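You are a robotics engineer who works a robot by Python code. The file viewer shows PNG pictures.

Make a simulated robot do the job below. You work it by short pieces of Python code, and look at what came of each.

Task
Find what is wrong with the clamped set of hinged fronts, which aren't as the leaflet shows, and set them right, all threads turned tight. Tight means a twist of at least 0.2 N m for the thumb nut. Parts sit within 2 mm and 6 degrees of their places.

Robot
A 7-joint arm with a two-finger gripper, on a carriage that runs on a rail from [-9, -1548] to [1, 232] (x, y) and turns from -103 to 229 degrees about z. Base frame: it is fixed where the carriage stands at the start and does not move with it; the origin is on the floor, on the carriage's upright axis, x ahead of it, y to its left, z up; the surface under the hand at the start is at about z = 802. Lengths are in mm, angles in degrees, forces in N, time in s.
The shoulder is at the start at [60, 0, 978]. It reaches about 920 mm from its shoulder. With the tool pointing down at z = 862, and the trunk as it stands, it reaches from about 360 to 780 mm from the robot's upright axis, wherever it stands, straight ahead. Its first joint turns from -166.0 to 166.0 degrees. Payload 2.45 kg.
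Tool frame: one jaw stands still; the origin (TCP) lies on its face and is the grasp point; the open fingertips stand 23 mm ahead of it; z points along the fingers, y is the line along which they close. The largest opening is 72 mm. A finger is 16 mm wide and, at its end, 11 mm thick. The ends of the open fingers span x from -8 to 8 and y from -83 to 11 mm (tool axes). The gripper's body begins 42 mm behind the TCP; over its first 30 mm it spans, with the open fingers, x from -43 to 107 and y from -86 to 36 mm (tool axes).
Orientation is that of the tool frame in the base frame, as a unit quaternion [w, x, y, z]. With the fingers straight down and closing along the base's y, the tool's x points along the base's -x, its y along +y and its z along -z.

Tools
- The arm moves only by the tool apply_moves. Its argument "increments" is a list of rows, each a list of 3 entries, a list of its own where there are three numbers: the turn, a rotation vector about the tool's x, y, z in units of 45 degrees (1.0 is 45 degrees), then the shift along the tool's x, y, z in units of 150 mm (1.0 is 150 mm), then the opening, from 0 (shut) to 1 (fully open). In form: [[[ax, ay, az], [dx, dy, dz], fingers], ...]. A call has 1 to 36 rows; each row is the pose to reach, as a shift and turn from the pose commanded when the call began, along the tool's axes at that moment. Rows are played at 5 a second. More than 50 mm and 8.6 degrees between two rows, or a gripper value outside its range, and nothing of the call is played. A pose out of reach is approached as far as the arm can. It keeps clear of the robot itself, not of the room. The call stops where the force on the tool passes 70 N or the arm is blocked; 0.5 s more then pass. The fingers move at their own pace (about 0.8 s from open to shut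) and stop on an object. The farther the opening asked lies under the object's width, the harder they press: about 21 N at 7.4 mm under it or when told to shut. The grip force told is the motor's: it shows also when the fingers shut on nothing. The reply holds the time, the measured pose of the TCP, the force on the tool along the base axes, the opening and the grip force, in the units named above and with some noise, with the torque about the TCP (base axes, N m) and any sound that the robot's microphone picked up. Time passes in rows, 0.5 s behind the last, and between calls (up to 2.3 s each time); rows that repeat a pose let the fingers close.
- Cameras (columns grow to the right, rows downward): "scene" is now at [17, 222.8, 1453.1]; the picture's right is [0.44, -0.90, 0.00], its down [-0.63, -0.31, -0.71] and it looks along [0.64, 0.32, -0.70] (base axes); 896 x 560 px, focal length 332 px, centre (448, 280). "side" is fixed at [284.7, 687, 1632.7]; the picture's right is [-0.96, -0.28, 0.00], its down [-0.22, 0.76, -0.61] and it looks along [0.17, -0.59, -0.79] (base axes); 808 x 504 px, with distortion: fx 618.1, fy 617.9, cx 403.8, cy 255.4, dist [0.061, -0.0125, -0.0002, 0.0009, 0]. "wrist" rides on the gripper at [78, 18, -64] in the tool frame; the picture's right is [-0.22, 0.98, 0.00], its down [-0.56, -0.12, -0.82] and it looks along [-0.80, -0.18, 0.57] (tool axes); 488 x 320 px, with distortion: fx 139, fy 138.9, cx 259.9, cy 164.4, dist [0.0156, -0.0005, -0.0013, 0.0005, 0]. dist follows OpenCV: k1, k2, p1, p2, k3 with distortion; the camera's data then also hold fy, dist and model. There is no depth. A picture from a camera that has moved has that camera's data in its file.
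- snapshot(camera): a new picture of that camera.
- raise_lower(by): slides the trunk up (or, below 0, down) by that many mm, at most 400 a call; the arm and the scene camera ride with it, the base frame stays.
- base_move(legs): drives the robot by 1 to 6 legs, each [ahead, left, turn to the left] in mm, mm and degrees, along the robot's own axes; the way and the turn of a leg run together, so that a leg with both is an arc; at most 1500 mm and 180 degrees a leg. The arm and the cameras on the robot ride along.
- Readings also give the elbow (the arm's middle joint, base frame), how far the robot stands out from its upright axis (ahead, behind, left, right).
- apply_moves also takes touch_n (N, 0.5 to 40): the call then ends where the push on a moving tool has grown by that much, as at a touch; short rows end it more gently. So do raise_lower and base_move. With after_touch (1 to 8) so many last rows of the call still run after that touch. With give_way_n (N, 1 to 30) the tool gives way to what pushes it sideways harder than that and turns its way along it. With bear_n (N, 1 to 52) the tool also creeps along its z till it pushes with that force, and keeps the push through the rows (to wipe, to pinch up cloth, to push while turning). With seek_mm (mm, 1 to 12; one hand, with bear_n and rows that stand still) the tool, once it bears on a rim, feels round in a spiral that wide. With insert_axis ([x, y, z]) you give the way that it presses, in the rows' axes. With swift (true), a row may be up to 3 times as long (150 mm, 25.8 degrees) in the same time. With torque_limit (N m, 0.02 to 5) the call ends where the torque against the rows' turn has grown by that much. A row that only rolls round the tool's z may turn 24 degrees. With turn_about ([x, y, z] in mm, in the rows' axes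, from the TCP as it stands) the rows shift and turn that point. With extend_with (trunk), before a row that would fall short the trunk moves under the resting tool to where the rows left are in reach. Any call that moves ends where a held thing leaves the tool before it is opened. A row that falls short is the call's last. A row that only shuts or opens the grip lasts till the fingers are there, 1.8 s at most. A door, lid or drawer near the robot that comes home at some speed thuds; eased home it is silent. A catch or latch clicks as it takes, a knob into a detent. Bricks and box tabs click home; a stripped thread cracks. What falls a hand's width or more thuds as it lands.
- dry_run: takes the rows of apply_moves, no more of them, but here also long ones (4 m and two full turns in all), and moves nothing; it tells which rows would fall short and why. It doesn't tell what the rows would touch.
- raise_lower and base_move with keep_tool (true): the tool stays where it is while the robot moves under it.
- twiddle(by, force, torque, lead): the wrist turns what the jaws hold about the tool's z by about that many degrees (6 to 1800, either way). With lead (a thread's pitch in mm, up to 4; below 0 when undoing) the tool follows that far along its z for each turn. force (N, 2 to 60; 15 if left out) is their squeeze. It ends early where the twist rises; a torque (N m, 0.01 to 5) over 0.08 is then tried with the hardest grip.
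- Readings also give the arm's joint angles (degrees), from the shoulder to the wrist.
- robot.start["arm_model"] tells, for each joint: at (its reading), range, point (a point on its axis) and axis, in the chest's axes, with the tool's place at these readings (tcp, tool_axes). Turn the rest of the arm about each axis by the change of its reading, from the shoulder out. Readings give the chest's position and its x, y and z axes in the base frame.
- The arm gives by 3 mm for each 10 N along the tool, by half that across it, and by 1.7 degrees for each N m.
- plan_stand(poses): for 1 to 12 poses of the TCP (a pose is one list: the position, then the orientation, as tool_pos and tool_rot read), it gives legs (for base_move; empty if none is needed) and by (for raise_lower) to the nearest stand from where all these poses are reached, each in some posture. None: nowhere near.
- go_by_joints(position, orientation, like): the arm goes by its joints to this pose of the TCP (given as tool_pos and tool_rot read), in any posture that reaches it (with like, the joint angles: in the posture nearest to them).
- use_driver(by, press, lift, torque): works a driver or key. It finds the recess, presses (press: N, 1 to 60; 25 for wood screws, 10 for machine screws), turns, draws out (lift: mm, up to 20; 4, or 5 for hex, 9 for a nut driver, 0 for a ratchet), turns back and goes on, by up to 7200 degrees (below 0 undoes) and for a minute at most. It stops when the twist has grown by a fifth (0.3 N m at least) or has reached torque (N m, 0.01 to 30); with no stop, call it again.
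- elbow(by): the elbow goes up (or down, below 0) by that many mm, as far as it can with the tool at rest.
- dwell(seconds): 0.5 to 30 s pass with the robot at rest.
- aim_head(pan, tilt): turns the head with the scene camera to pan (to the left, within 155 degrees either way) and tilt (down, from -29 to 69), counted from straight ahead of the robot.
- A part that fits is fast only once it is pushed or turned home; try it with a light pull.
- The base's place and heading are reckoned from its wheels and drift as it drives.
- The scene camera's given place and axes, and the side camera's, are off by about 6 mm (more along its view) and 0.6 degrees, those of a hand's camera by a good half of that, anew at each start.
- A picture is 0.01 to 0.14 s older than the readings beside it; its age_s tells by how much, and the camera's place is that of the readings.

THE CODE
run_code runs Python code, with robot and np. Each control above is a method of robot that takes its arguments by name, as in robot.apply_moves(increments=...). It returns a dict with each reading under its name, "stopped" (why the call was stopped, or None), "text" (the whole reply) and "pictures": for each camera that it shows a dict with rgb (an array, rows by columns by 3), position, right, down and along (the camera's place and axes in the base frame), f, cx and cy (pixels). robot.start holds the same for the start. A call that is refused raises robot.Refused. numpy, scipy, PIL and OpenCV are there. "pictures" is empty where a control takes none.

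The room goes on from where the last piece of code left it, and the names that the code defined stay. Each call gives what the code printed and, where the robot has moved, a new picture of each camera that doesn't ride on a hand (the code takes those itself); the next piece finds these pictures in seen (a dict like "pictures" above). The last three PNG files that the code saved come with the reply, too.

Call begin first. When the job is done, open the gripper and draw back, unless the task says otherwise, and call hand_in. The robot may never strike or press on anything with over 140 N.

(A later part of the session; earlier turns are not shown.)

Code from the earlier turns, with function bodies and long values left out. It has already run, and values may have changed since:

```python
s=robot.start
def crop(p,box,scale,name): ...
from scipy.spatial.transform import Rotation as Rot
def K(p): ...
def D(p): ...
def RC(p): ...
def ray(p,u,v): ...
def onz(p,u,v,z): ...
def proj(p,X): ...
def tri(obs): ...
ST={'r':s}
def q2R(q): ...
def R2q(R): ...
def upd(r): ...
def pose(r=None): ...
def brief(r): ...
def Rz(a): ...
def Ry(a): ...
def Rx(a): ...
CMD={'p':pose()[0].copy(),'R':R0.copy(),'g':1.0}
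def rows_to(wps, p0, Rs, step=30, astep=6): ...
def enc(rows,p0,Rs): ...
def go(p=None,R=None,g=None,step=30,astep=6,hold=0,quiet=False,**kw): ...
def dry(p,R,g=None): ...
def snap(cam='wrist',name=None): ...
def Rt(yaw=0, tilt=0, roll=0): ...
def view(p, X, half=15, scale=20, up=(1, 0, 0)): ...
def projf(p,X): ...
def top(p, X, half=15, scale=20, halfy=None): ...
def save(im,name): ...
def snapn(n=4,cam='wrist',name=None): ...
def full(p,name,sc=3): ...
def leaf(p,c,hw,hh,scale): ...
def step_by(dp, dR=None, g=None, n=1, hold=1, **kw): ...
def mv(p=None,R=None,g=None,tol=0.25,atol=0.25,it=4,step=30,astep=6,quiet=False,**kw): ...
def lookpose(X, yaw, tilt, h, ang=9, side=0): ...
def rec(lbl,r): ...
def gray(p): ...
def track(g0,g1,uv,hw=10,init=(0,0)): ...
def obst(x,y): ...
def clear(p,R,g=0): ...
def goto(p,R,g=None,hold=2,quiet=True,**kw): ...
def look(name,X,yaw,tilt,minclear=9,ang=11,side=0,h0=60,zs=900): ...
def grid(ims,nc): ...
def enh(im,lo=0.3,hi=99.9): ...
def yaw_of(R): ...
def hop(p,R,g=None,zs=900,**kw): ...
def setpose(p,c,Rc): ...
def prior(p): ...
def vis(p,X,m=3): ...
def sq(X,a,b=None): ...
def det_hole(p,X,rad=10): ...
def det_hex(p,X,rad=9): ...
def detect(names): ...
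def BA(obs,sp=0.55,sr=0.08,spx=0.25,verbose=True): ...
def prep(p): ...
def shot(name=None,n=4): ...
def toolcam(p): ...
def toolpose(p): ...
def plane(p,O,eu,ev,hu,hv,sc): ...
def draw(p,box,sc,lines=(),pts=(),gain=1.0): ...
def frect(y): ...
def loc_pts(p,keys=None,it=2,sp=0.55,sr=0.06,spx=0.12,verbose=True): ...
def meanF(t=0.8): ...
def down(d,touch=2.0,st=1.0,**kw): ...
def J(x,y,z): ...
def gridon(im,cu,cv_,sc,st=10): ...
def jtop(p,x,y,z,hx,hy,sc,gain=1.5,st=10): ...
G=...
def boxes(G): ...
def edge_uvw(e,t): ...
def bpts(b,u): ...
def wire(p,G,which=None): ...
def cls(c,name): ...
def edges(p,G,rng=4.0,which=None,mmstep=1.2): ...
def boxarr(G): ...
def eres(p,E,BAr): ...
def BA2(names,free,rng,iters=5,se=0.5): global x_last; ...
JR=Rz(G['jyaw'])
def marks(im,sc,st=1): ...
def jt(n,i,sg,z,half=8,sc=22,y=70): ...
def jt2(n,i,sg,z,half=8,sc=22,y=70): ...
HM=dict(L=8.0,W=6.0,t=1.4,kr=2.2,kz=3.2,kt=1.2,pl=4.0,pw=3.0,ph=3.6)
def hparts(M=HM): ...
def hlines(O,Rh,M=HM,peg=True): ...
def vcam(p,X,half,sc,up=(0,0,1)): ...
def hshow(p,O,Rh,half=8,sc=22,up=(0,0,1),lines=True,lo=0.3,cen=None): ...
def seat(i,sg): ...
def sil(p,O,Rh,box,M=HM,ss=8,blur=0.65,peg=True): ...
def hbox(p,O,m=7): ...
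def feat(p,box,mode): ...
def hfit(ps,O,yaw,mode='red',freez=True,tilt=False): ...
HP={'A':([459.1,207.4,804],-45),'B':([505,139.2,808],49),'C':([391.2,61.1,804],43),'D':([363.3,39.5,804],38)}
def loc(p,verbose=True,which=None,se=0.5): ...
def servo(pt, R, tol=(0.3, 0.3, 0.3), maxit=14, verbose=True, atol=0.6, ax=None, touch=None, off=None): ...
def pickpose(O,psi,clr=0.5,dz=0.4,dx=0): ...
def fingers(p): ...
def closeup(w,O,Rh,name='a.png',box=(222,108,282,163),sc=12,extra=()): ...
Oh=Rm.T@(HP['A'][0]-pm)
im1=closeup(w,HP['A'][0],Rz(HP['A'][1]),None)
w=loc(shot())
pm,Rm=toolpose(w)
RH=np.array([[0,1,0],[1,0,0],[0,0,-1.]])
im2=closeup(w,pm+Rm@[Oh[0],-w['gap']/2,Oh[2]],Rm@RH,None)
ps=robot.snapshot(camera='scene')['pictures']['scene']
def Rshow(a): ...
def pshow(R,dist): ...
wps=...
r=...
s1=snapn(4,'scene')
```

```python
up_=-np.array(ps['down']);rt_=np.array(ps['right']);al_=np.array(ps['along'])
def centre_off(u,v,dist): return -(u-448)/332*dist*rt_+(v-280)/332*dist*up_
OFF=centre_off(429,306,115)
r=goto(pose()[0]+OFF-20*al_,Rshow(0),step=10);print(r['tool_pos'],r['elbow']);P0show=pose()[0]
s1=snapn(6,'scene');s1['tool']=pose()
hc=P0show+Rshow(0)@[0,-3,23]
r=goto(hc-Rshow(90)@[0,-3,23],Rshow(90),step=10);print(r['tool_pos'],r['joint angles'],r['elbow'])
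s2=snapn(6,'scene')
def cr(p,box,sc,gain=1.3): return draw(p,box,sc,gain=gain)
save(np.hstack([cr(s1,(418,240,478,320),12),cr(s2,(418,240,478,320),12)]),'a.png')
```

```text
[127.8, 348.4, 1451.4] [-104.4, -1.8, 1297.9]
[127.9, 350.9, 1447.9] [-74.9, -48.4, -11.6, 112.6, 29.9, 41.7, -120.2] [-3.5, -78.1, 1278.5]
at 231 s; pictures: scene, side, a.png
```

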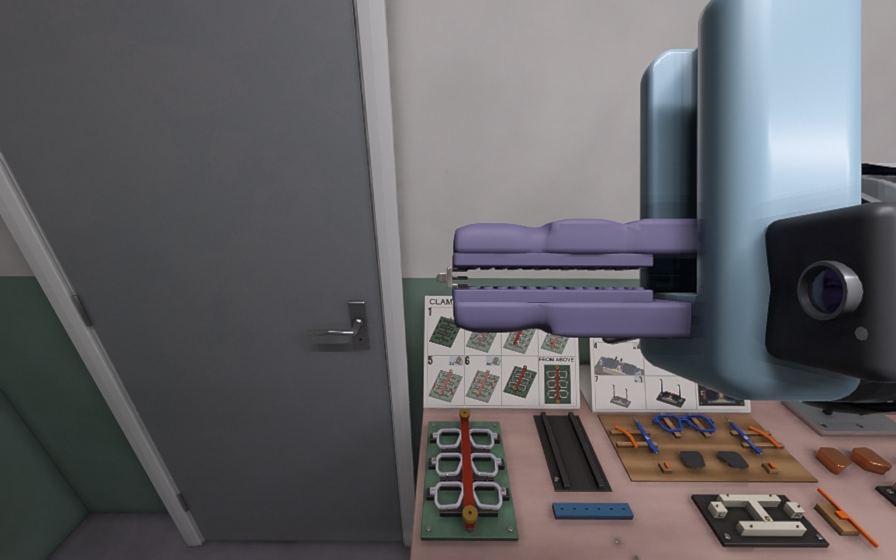

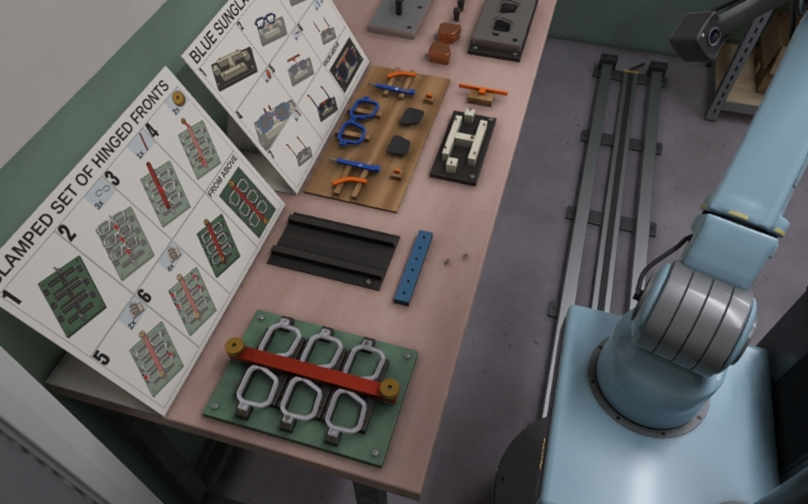

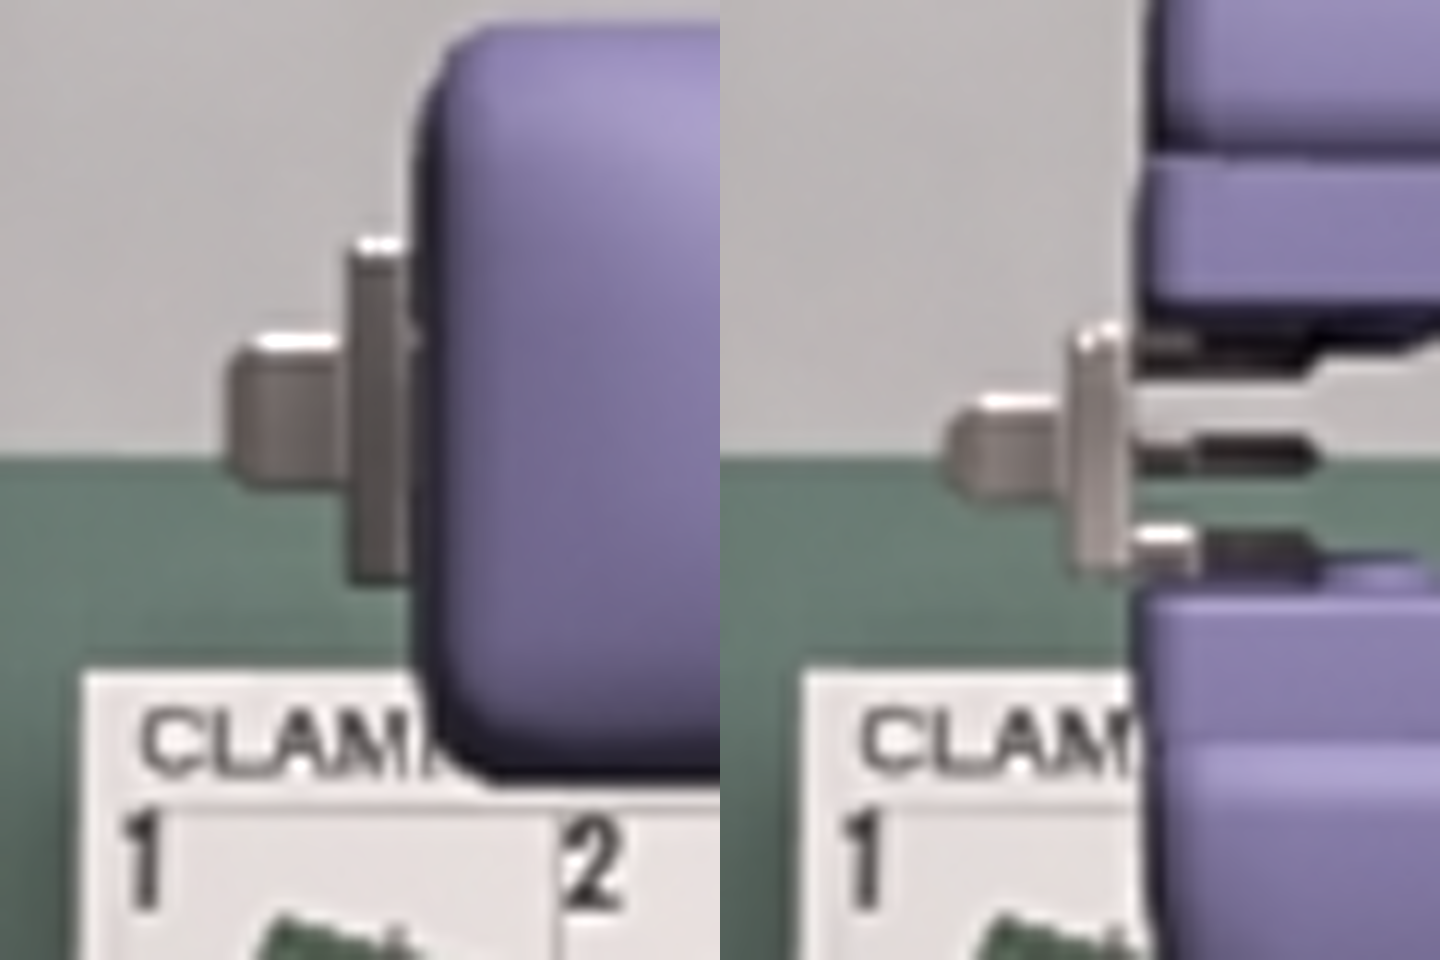

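```python
HM.update(t=1.4,kz=3.6,kr=2.1,ph=2.8,pl=3.6,pw=2.45,kt=1.0)
def unshow():
    for p_,R_ in[(pshow(Rshow(0),120),Rshow(0)),(pshow(Rshow(0),260),Rshow(0)),([420,330,1250],Rx(45)@Rt(90,0)),([470,250,1080],Rt(45,0))]:
        r=goto(p_,R_,step=25);print(r['tool_pos'],r['joint angles'],r['elbow'],r['finger_gap'])
        if r['stopped'] or r['elbow'][2]<1050: raise Exception('check')
unshow()
```

```text
[145.1, 354.4, 1435.2] [-51.4, -43.4, -13.4, 114.5, 49.9, 63.2, -59.8] [-92.0, -8.0, 1299.8] 6.1
[270.0, 355.3, 1375.5] [-65.9, -34.4, -35.9, 117.5, 51.7, 65.1, -80.7] [-2.2, -2.1, 1332.4] 6.1
[421.1, 329.7, 1251.0] [-95.9, -13.2, -80.2, 98.3, 6.1, 87.4, -107.5] [105.0, 112.2, 1375.3] 6.1
[470.2, 249.0, 1081.6] [-137.8, -16.9, -118.6, 106.9, -38.2, 77.5, -41.8] [183.9, 128.7, 1361.8] 6.1
at 242 s; pictures: scene, side
```

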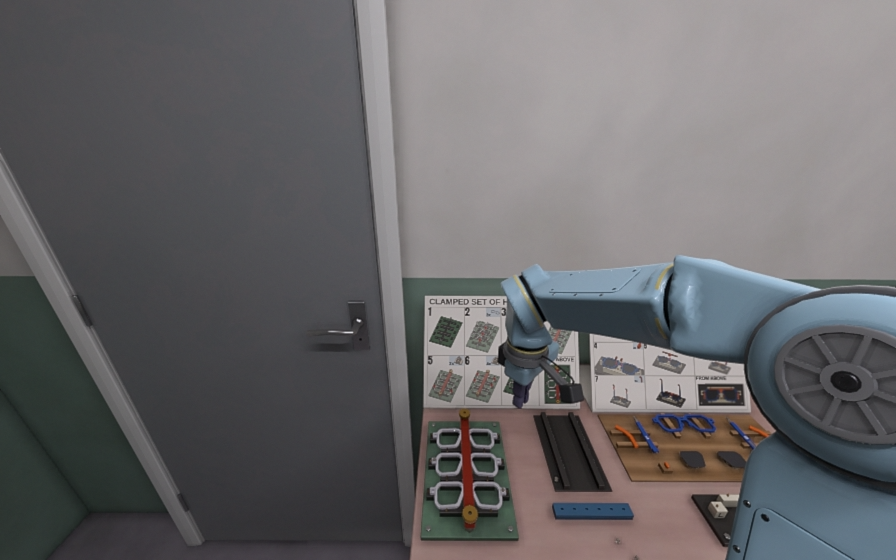

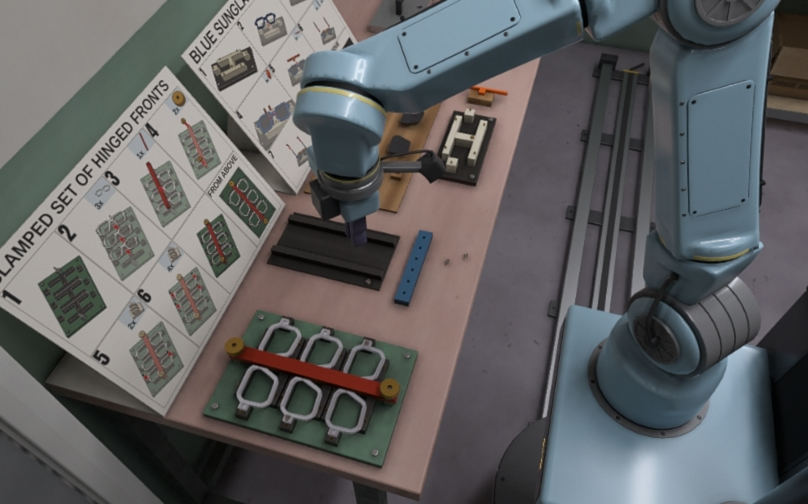

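```python
def home():
    r=upd(robot.go_by_joints(position=[470,220,1100],orientation=[0,0,1,0],like=[0,10,0,108,-20,70,0]));CMD['p'],CMD['R']=pose();print(r['stopped'],r['tool_pos'],r['joint angles'],r['elbow'],r['finger_gap']);return r
home()
OH=np.array([0.25,-3.05,23.8]);LZ=832.7
def seat(i,sg): return J(8.46+66*(i-1),sg*69.85,LZ)
def inspose(i,sg,h,OH_=None):
    # h: height of the peg's tip over the lug's top
    R=Rt(-90*sg+G['jyaw'],0);return seat(i,sg)+[0,0,HM['ph']+h]-R@(OH if OH_ is None else OH_),R
pI,RI=inspose(0,1,12);print(pI,clear(pI,RI))
hop(pI,RI,zs=920);brief(ST['r']);print(ST['r']['joint angles'])
w=servo(pI,RI,tol=(.6,.6,.8))
def pocket(i,sg): return [seat(i,sg)+np.array([[a*1.6,b*2.1,0] for a,b in((-1,-1),(1,-1),(1,1),(-1,1),(-1,-1))])@JR.T]
def held(w,i,sg,name='a.png',box=(222,100,282,155)):
    pm,Rm=toolpose(w);return closeup(w,pm+Rm@OH,Rm@RH,name,box=box,extra=pocket(i,sg))
held(w,0,1);save(draw(w,(0,0,488,220),3,wire(w,G),gain=1.4),'b.png')
```

```text
Traceback (most recent call last):
  File "code40", line 4, in <module>
    home()
    ~~~~^^
  File "code40", line 3, in home
    r=upd(robot.go_by_joints(position=[470,220,1100],orientation=[0,0,1,0],like=[0,10,0,108,-20,70,0]));CMD['p'],CMD['R']=pose();print(r['stopped'],r['tool_pos'],r['joint angles'],r['elbow'],r['finger_gap']);return r
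          ~~~~~~~~~~~~~~~~~~^^^^^^^^^^^^^^^^^^^^^^^^^^^^^^^^^^^^^^^^^^^^^^^^^^^^^^^^^^^^^^^^^^^^^^^^^^
Refused: it found no way there; nothing moved
at 242 s; pictures: scene, side
```

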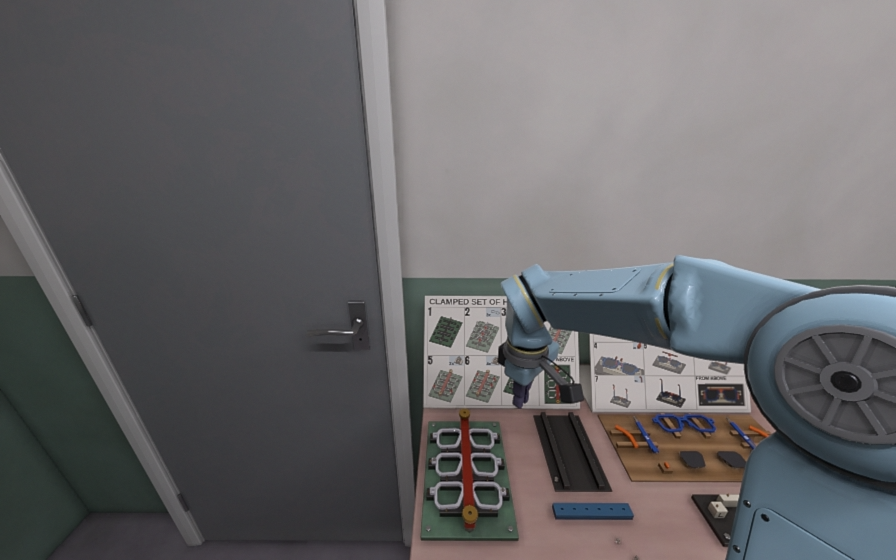

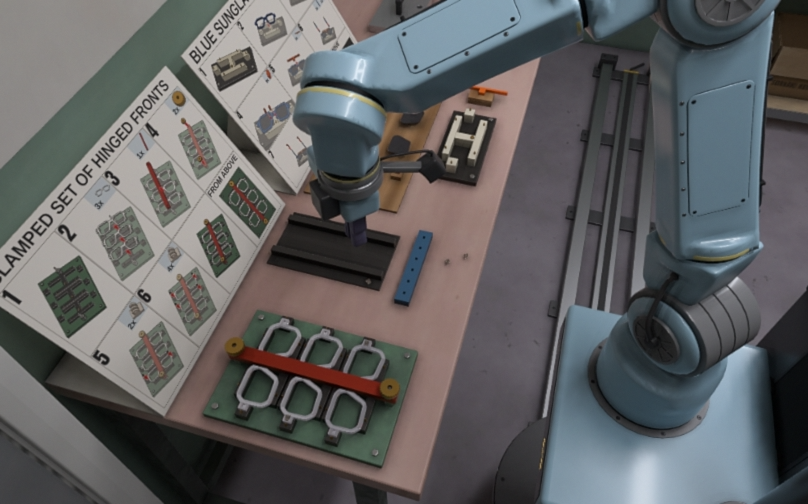

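```python
AM=s['arm_model']
def FK(q):
    Tm=np.eye(4)
    for a0,pt,ax,qi in zip(AM['at'],AM['point'],AM['axis'],q):
        ax=np.array(ax)/np.linalg.norm(ax);R_=Rot.from_rotvec(ax*np.radians(qi-a0)).as_matrix();M=np.eye(4);M[:3,:3]=R_;M[:3,3]=np.array(pt)-R_@pt;Tm=Tm@M
    return Tm[:3,:3]@AM['tcp']+Tm[:3,3]+ST['r']['chest position'],Tm[:3,:3]@np.array(AM['tool_axes']).T
qc=np.array(ST['r']['joint angles']);print(FK(qc),pose())
q2=np.array([0,0,0,100,-25,85,-30.]);q1=np.array([-115,0,-115,100,-25,85,-30.])
print(FK(q1),FK(q2))
for a,b in((qc,q1),(q1,q2),(qc,q2)): print(np.array([FK(a+(b-a)*t)[0] for t in np.linspace(0,1,6)]).round())
```

```text
(array([ 471.073,  249.257, 1079.717]), array([[-0.708, -0.706,  0.002],
       [-0.706,  0.708, -0.   ],
       [-0.001, -0.001, -1.   ]])) (array([ 470.2,  249. , 1081.6]), array([[-0.708, -0.706,  0.003],
       [-0.706,  0.708, -0.003],
       [-0.   , -0.004, -1.   ]]))
(array([ 452.374,  192.967, 1185.748]), array([[-0.985, -0.094,  0.146],
       [-0.096,  0.995, -0.006],
       [-0.145, -0.02 , -0.989]])) (array([ 452.35 ,  193.044, 1185.71 ]), array([[-0.985, -0.094,  0.146],
       [-0.096,  0.995, -0.006],
       [-0.145, -0.02 , -0.989]]))
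[[ 471.  249. 1080.]
 [ 469.  233. 1103.]
 [ 466.  220. 1126.]
 [ 461.  208. 1147.]
 [ 457.  200. 1167.]
 [ 452.  193. 1186.]]
[[ 452.  193. 1186.]
 [ 452.  193. 1186.]
 [ 452.  193. 1186.]
 [ 452.  193. 1186.]
 [ 452.  193. 1186.]
 [ 452.  193. 1186.]]
[[ 471.  249. 1080.]
 [ 458.  222. 1137.]
 [ 443.  209. 1179.]
 [ 435.  206. 1199.]
 [ 440.  204. 1199.]
 [ 452.  193. 1186.]]
at 242 s; pictures: none, as the robot has not moved
```

```python
def byq(q):
    p_,R_=FK(q);r=upd(robot.go_by_joints(position=p_.tolist(),orientation=R2q(R_),like=list(map(float,q))));CMD['p'],CMD['R']=pose();print(r['stopped'],r['tool_pos'],r['joint angles'],r['elbow'],r['finger_gap']);return r
for q in(q1,q2):
    try: byq(q)
    except robot.Refused as e: print('refused',e);break
```

```text
None [453.0, 193.9, 1185.8] [-118.3, -0.3, -118.0, 99.9, -25.4, 84.9, -29.4] [97.8, 192.9, 1383.2] 6.1
None [450.9, 194.6, 1185.4] [-118.2, -0.2, -117.8, 100.1, -25.3, 84.8, -29.5] [99.8, 193.8, 1386.5] 6.1
at 249 s; pictures: scene, side
```

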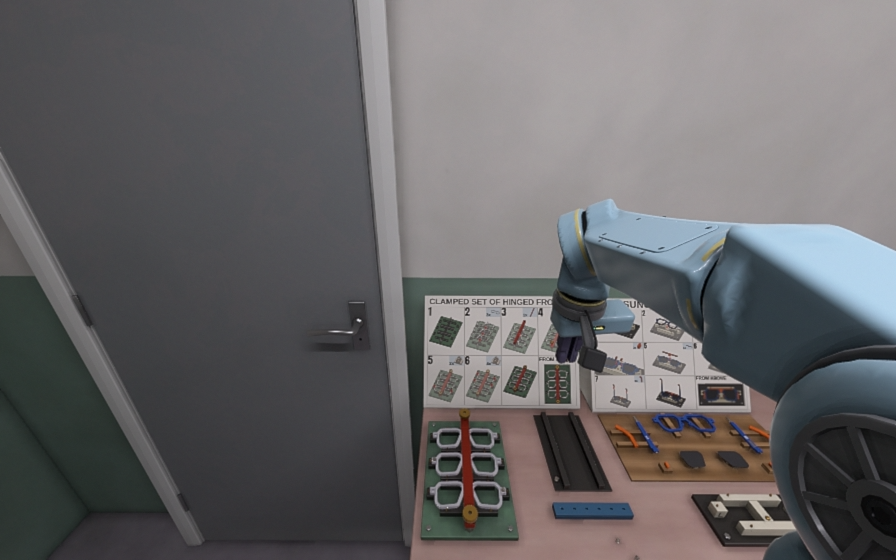

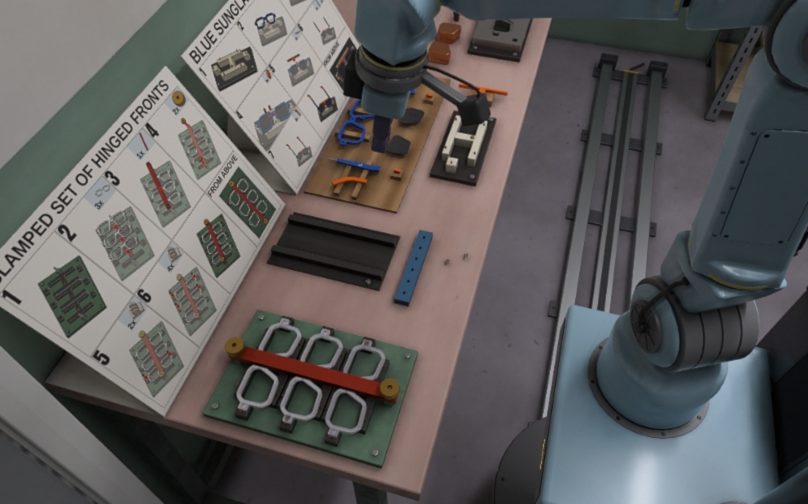

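```python
for q in([-70,5,-65,100,-25,85,-20],[-25,8,-25,102,-25,80,-15],[10,10,10,104,-25,78,-19]):
    try: byq(np.array(q,float))
    except robot.Refused as e: print('refused',q,e)
```

```text
None [456.7, 243.1, 1170.4] [-68.2, 4.8, -63.0, 100.1, -25.1, 84.6, -19.6] [110.7, 228.7, 1382.0] 6.1
None [478.7, 199.3, 1124.8] [-27.3, 8.0, -27.5, 102.1, -24.3, 79.8, -15.4] [148.7, 219.3, 1375.6] 6.1
None [480.4, 181.2, 1093.9] [8.8, 9.9, 8.9, 104.1, -24.9, 77.7, -18.7] [167.6, 182.7, 1370.8] 6.1
at 257 s; pictures: scene, side
```

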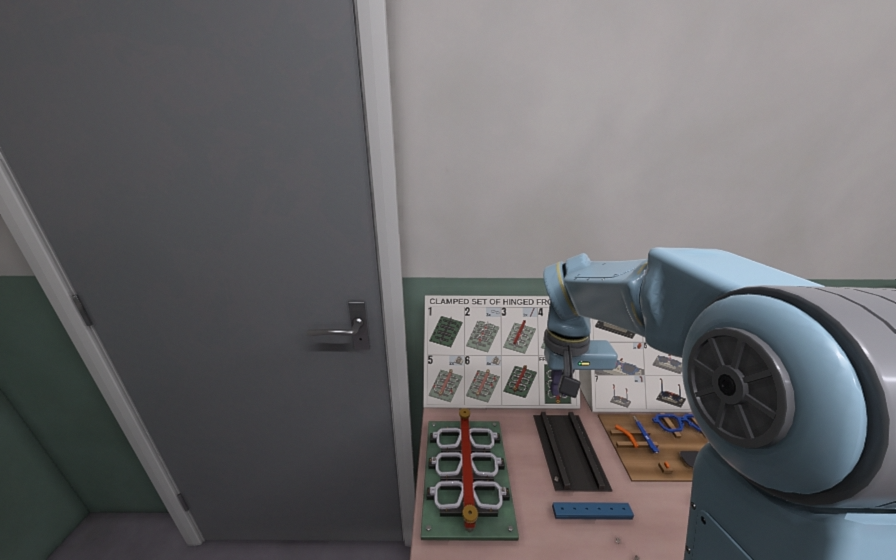

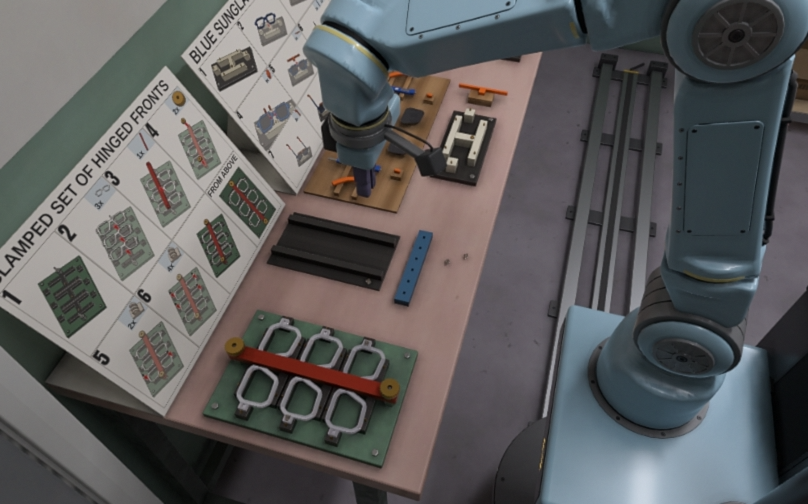

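```python
upd(robot.aim_head(pan=-10,tilt=52))
OH=np.array([0.25,-3.05,23.8]);LZ=832.7
def seat(i,sg): return J(8.46+66*(i-1),sg*69.85,LZ)
def inspose(i,sg,h,OH_=None):
    R=Rt(-90*sg+G['jyaw'],0);return seat(i,sg)+[0,0,HM['ph']+h]-R@(OH if OH_ is None else OH_),R
pI,RI=inspose(0,1,12);print(pI,clear(pI,RI))
goto([480,300,960],Rt(0,0))
hop(pI,RI,zs=920);brief(ST['r']);print(ST['r']['joint angles'])
w=servo(pI,RI,tol=(.6,.6,.8))
def pocket(i,sg): return [seat(i,sg)+np.array([[a*1.6,b*2.1,0] for a,b in((-1,-1),(1,-1),(1,1),(-1,1),(-1,-1))])@JR.T]
def held(w,i,sg,name='a.png',box=(222,100,282,155)):
    pm,Rm=toolpose(w);return closeup(w,pm+Rm@OH,Rm@RH,name,box=box,extra=pocket(i,sg))
held(w,0,1);save(draw(w,(0,0,488,220),3,wire(w,G),gain=1.4),'b.png')
```

```text
[469.985 401.29  871.3  ] 10.299999999999955
t 264.0 stop None pos [470.4, 400.7, 871.4] rot [-0.001, 0.708, 0.706, -0.003] F [0.2, 0.2, 0.1] T [0.0, -0.01, 0.0] gap 6.1 gf 20.2
[-30.7, 32.2, -5.2, 114.5, -5.1, 39.2, 102.3]
 err(tool axes) [0.23 0.42 0.36] ang 0.37 sd [0.08 0.08 0.1 ]
at 264 s; pictures: scene, side, a.png, b.png
```

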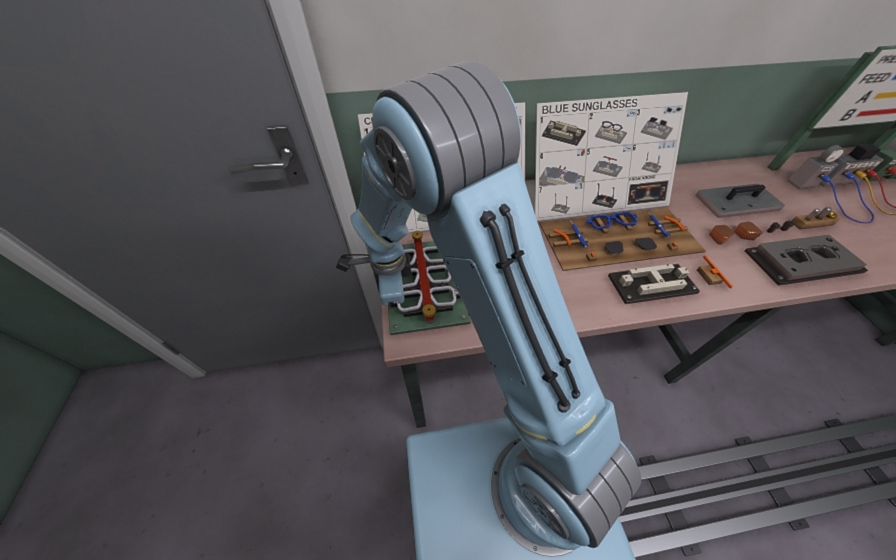

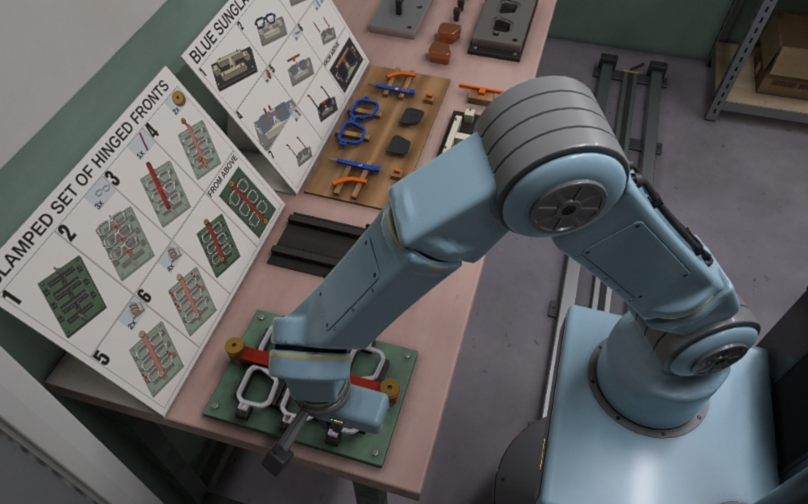

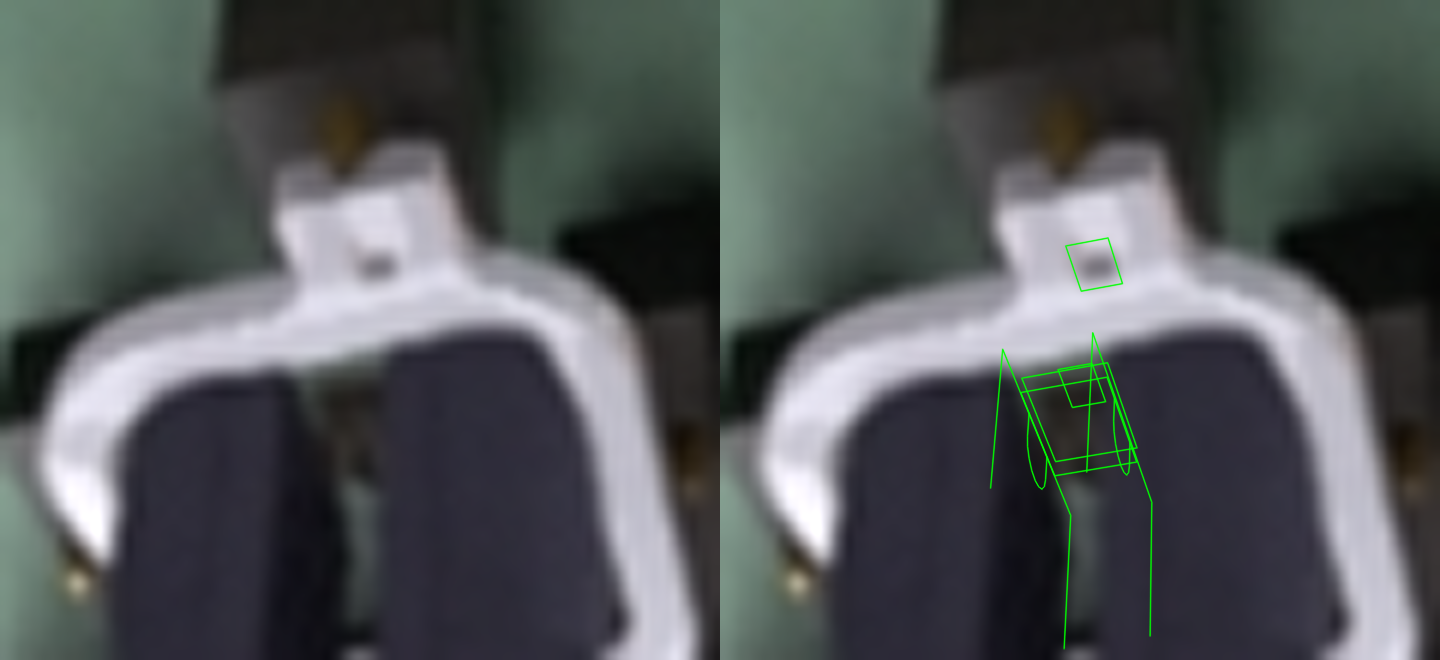

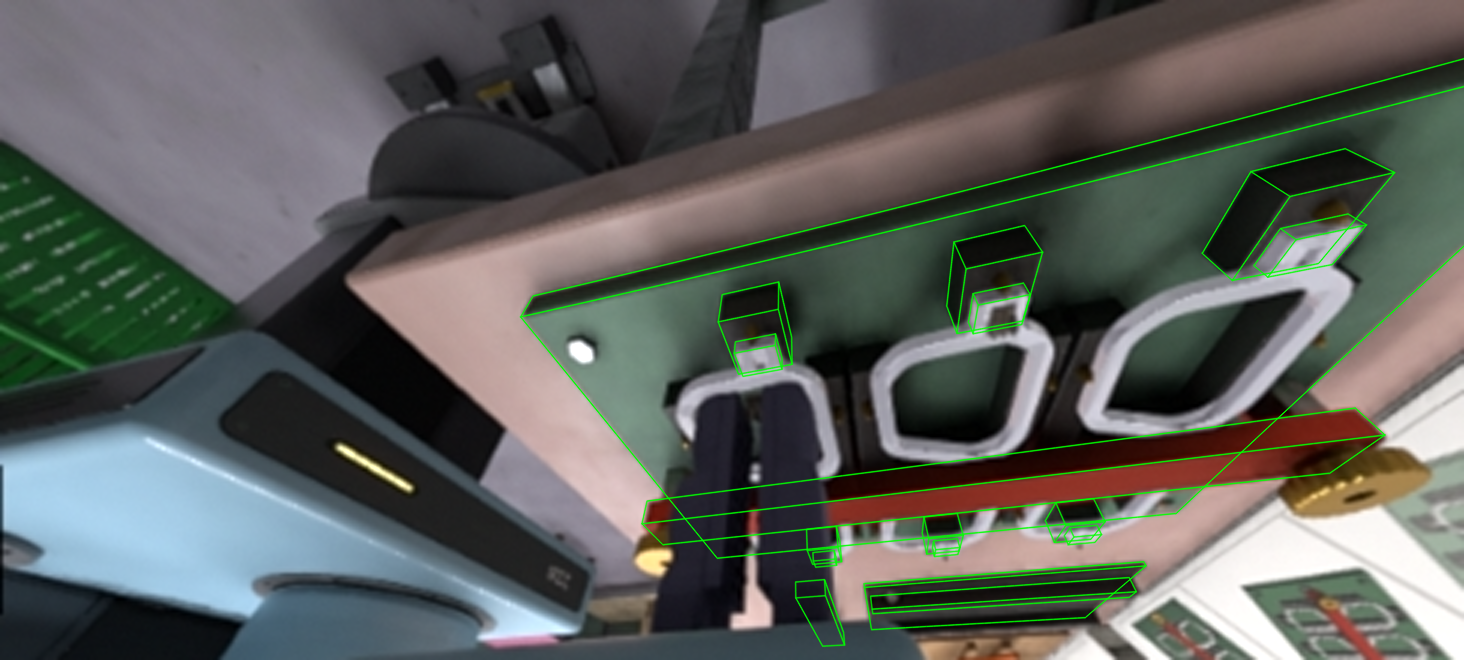

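```python
def pegerr(w,i,sg):
    pm,Rm=toolpose(w);return JR.T@(pm+Rm@(OH+[0,0,HM['ph']])-seat(i,sg))
pI,RI=inspose(0,1,1.6)
pm,Rm=toolpose(w);step_by(pI+[0,0,1]-pm,n=4,hold=2)
w=servo(pI,RI,tol=(.25,.25,.7),atol=0.7);print(pegerr(w,0,1))
im1=held(w,0,1,None)
F0=meanF()
r=down(6,3.0,st=0.5);print(r['text']);print(meanF()-F0)
w=loc(shot());print('peg tip from pocket mouth',pegerr(w,0,1))
save(np.vstack([im1,held(w,0,1,None)]),'a.png')
```

```text
err(tool axes) [-1.33 -0.03 -0.09] ang 0.37 sd [0.08 0.08 0.09]
 err(tool axes) [ 0.35 -0.35 -0.02] ang 0.37 sd [0.08 0.08 0.09]
 err(tool axes) [ 0.43 -0.35 -0.05] ang 0.37 sd [0.07 0.08 0.09]
 err(tool axes) [ 0.46 -0.33  1.03] ang 0.35 sd [0.08 0.08 0.09]
 err(tool axes) [ 0.42 -0.46 -0.54] ang 0.35 sd [0.07 0.08 0.09]
 err(tool axes) [-0.74  0.45 -0.57] ang 0.33 sd [0.08 0.08 0.09]
 err(tool axes) [-0.68  0.41  0.46] ang 0.32 sd [0.08 0.08 0.1 ]
 err(tool axes) [-0.67  0.43  0.38] ang 0.32 sd [0.08 0.08 0.09]
 err(tool axes) [ 0.29  0.57 -0.69] ang 0.37 sd [0.08 0.08 0.09]
 err(tool axes) [ 0.52 -0.41  0.39] ang 0.36 sd [0.08 0.08 0.09]
 err(tool axes) [ 0.5  -0.35  0.38] ang 0.36 sd [0.08 0.08 0.09]
 err(tool axes) [ 0.31  0.66 -0.72] ang 0.33 sd [0.08 0.08 0.09]
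 err(tool axes) [-0.53 -0.46  0.29] ang 0.37 sd [0.08 0.08 0.09]
 err(tool axes) [ 0.5  -0.42  0.31] ang 0.35 sd [0.08 0.08 0.09]
servo not within tolerance
[ 0.298 -0.549  1.932]
time_s: 278.0
tool_pos: [469.6, 401.9, 857.0]
tool_rot: [-0.001, 0.708, 0.706, -0.003]
contact_force: [-0.3, -0.4, -0.1]
wrist_torque: [0.04, 0.02, -0.04]
finger_gap: 6.1
gripper_force: 20.4
joint angles: [-30.6, 34.0, -5.1, 114.7, -3.9, 36.9, 102.4]
elbow: [285.7, 321.8, 1293.1]
joints allow a turn about the tool's z of: [190.0, -320.0]
trunk travel left (down, up): [-462.0, 128.0]
robot x, y, heading: [0.2, 193.9, -0.1]
stands out: [531.0, 228.0, 314.0, 1954.0]
chest position: [1.6, 194.9, 979.8]
chest axes: [[1.0, 0.0, 0.0], [0.0, 1.0, 0.0], [0.0, 0.0, 1.0]]
head pan, tilt: [-9.9, 51.9]
heard: snap
stopped in row 11: the force on the tool changed by as much as was asked; the commanded pose now lies on the row's line, as far along as the tool got
[-0.08 -0.17  0.37]
loc n 189 0 tool [470.565 401.369 856.324] dev [-0.195  0.26  -1.004  0.011  0.012 -0.032] sd [0.077 0.081 0.09 ] mad 0.19
peg tip from pocket mouth [ 0.441  0.024 -2.961]
at 279 s; pictures: scene, side, a.png
```

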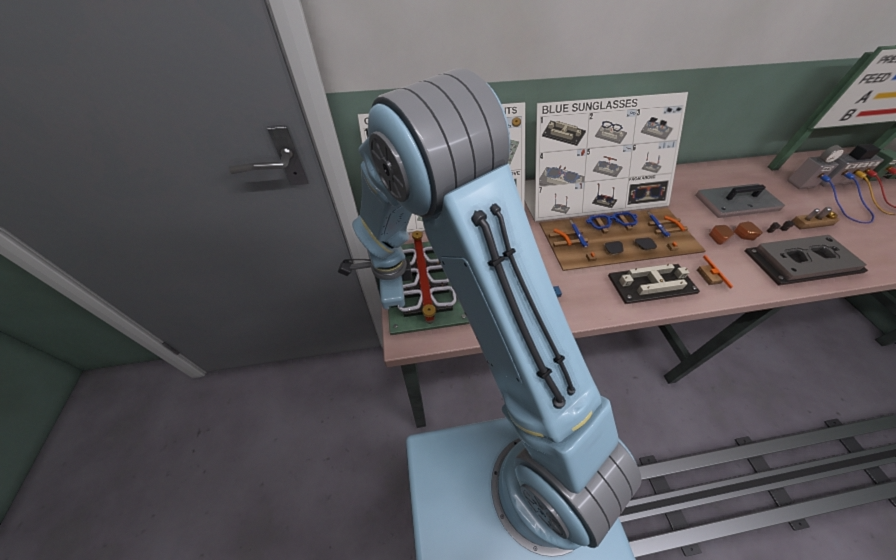

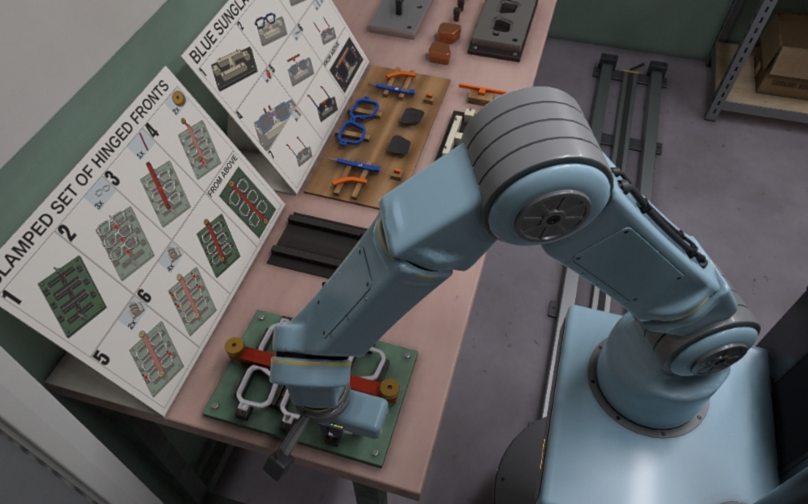

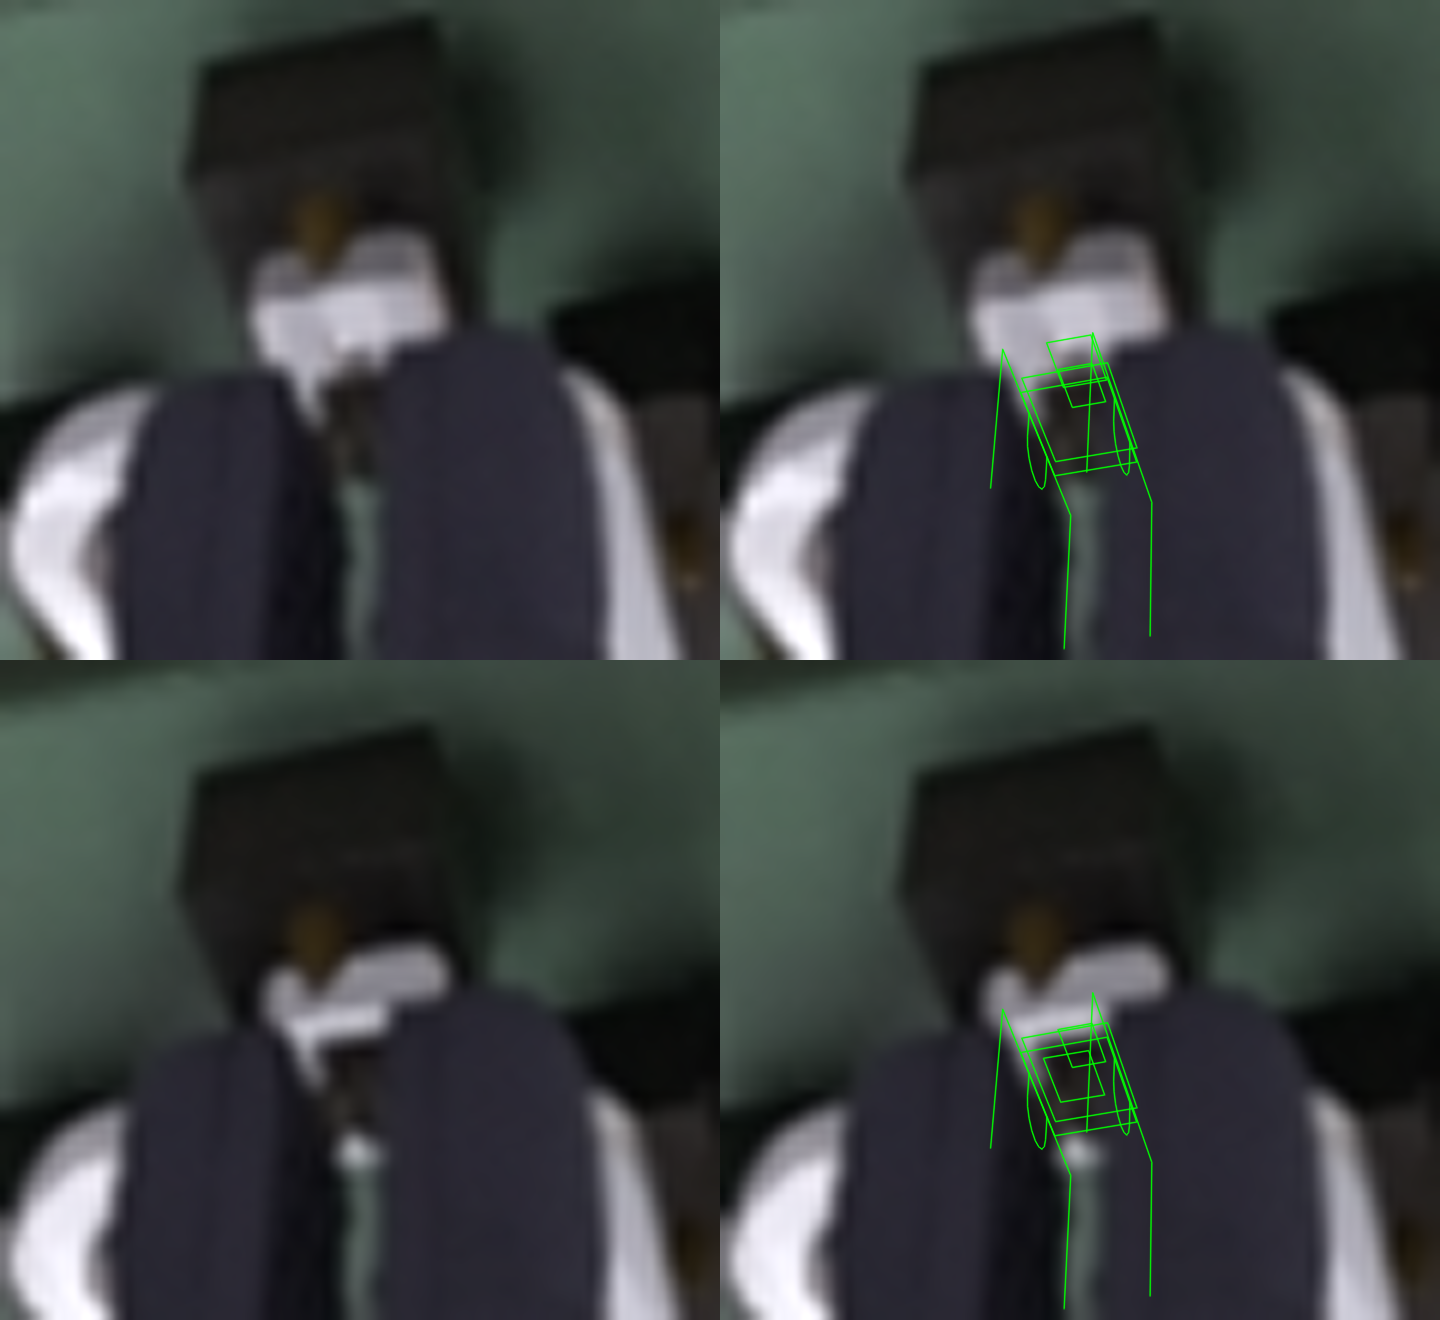

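```python
r=down(4,7.0,st=0.5);print(r['stopped'],[l for l in r['text'].split('\n') if 'heard' in l]);print(meanF()-F0)
w=loc(shot());print('pressed',pegerr(w,0,1))
r=step_by([0,0,2.5],n=8,touch_n=2.0);print(r['stopped'],r['contact_force'],[l for l in r['text'].split('\n') if 'heard' in l]);print(meanF()-F0)
w=loc(shot());print('pulled',pegerr(w,0,1));held(w,0,1);
```

```text
stopped in row 7: the force on the tool changed by as much as was asked; the commanded pose now lies on the row's line, as far along as the tool got []
[ 0.09 -0.06  0.41]
loc n 191 0 tool [470.614 402.187 856.282] dev [-0.621 -0.041  0.17  -0.001  0.003 -0.027] sd [0.077 0.078 0.092] mad 0.2
pressed [ 0.478  0.849 -3.001]
stopped in row 4: the force on the tool changed by as much as was asked; the commanded pose now lies on the row's line, as far along as the tool got [-0.5, 0.2, 0.4] ['heard: pop']
[ 0.12 -0.16  0.24]
loc n 193 0 tool [469.514 401.475 856.794] dev [ 0.548  0.009 -0.288  0.003 -0.003 -0.013] sd [0.076 0.081 0.09 ] mad 0.2
pulled [-0.619  0.12  -2.489]
at 284 s; pictures: scene, side, a.png
```

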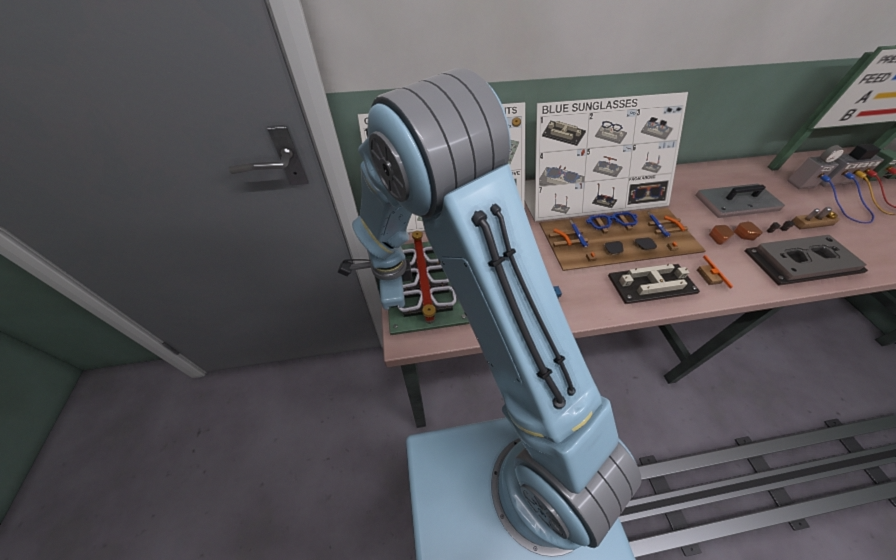

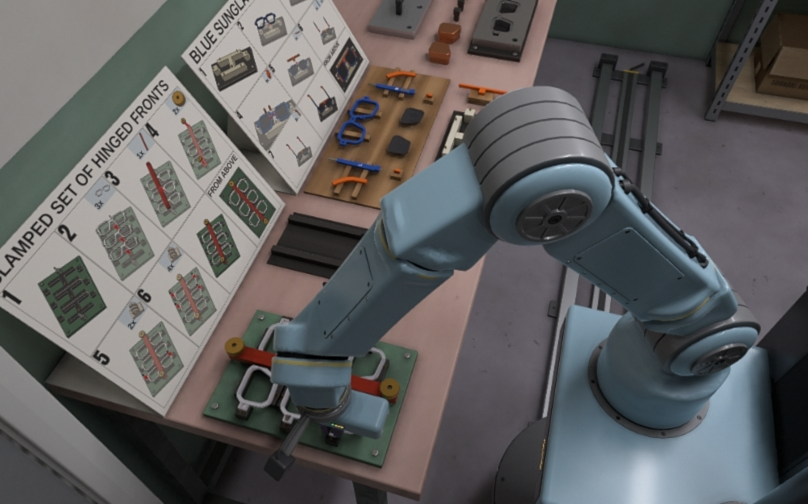

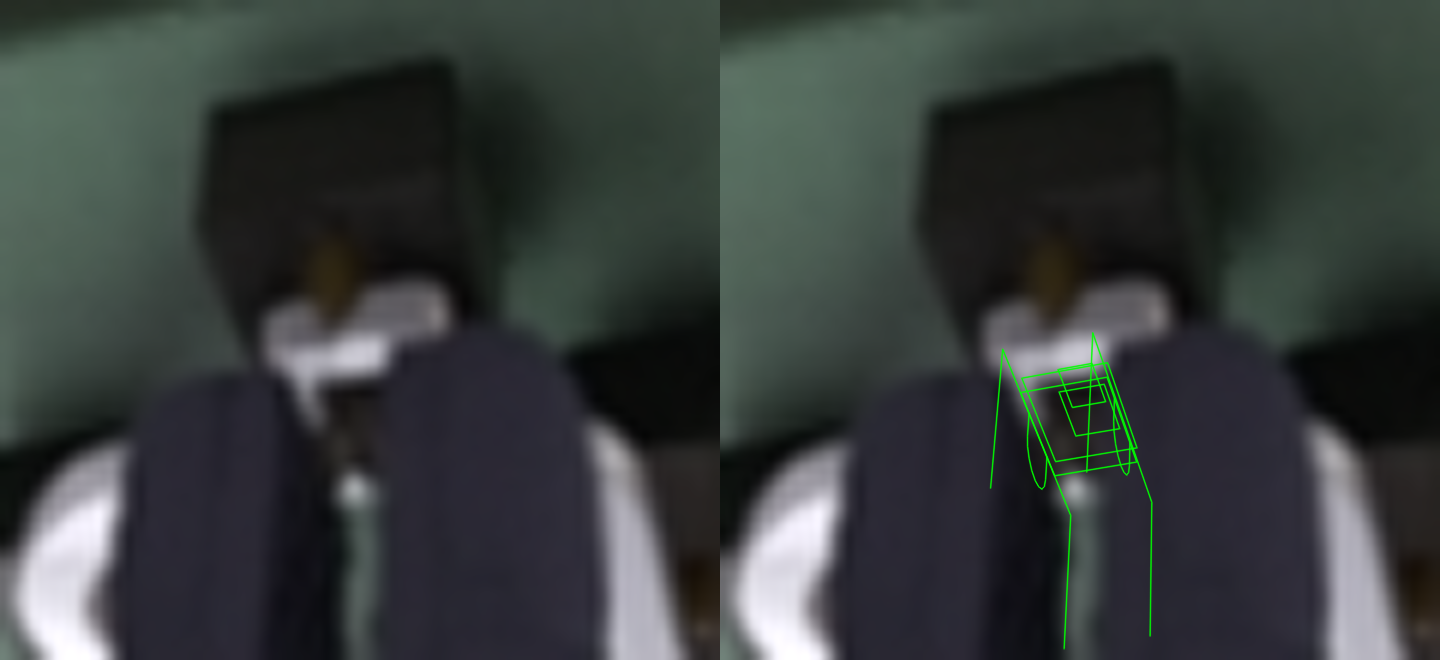

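```python
def heard(r): return [l for l in r['text'].split('\n') if 'heard' in l]
r=down(4,5.0,st=0.5);print(r['stopped'],heard(r));print(meanF()-F0)
w=loc(shot());print('pressed',pegerr(w,0,1));held(w,0,1);
```

```text
stopped in row 7: the force on the tool changed by as much as was asked; the commanded pose now lies on the row's line, as far along as the tool got []
[0.09 0.1  0.88]
loc n 195 0 tool [469.8   401.371 856.102] dev [ 0.296 -0.274 -0.094  0.007  0.007 -0.027] sd [0.077 0.079 0.092] mad 0.21
pressed [-0.321  0.005 -3.182]
at 286 s; pictures: scene, side, a.png
```

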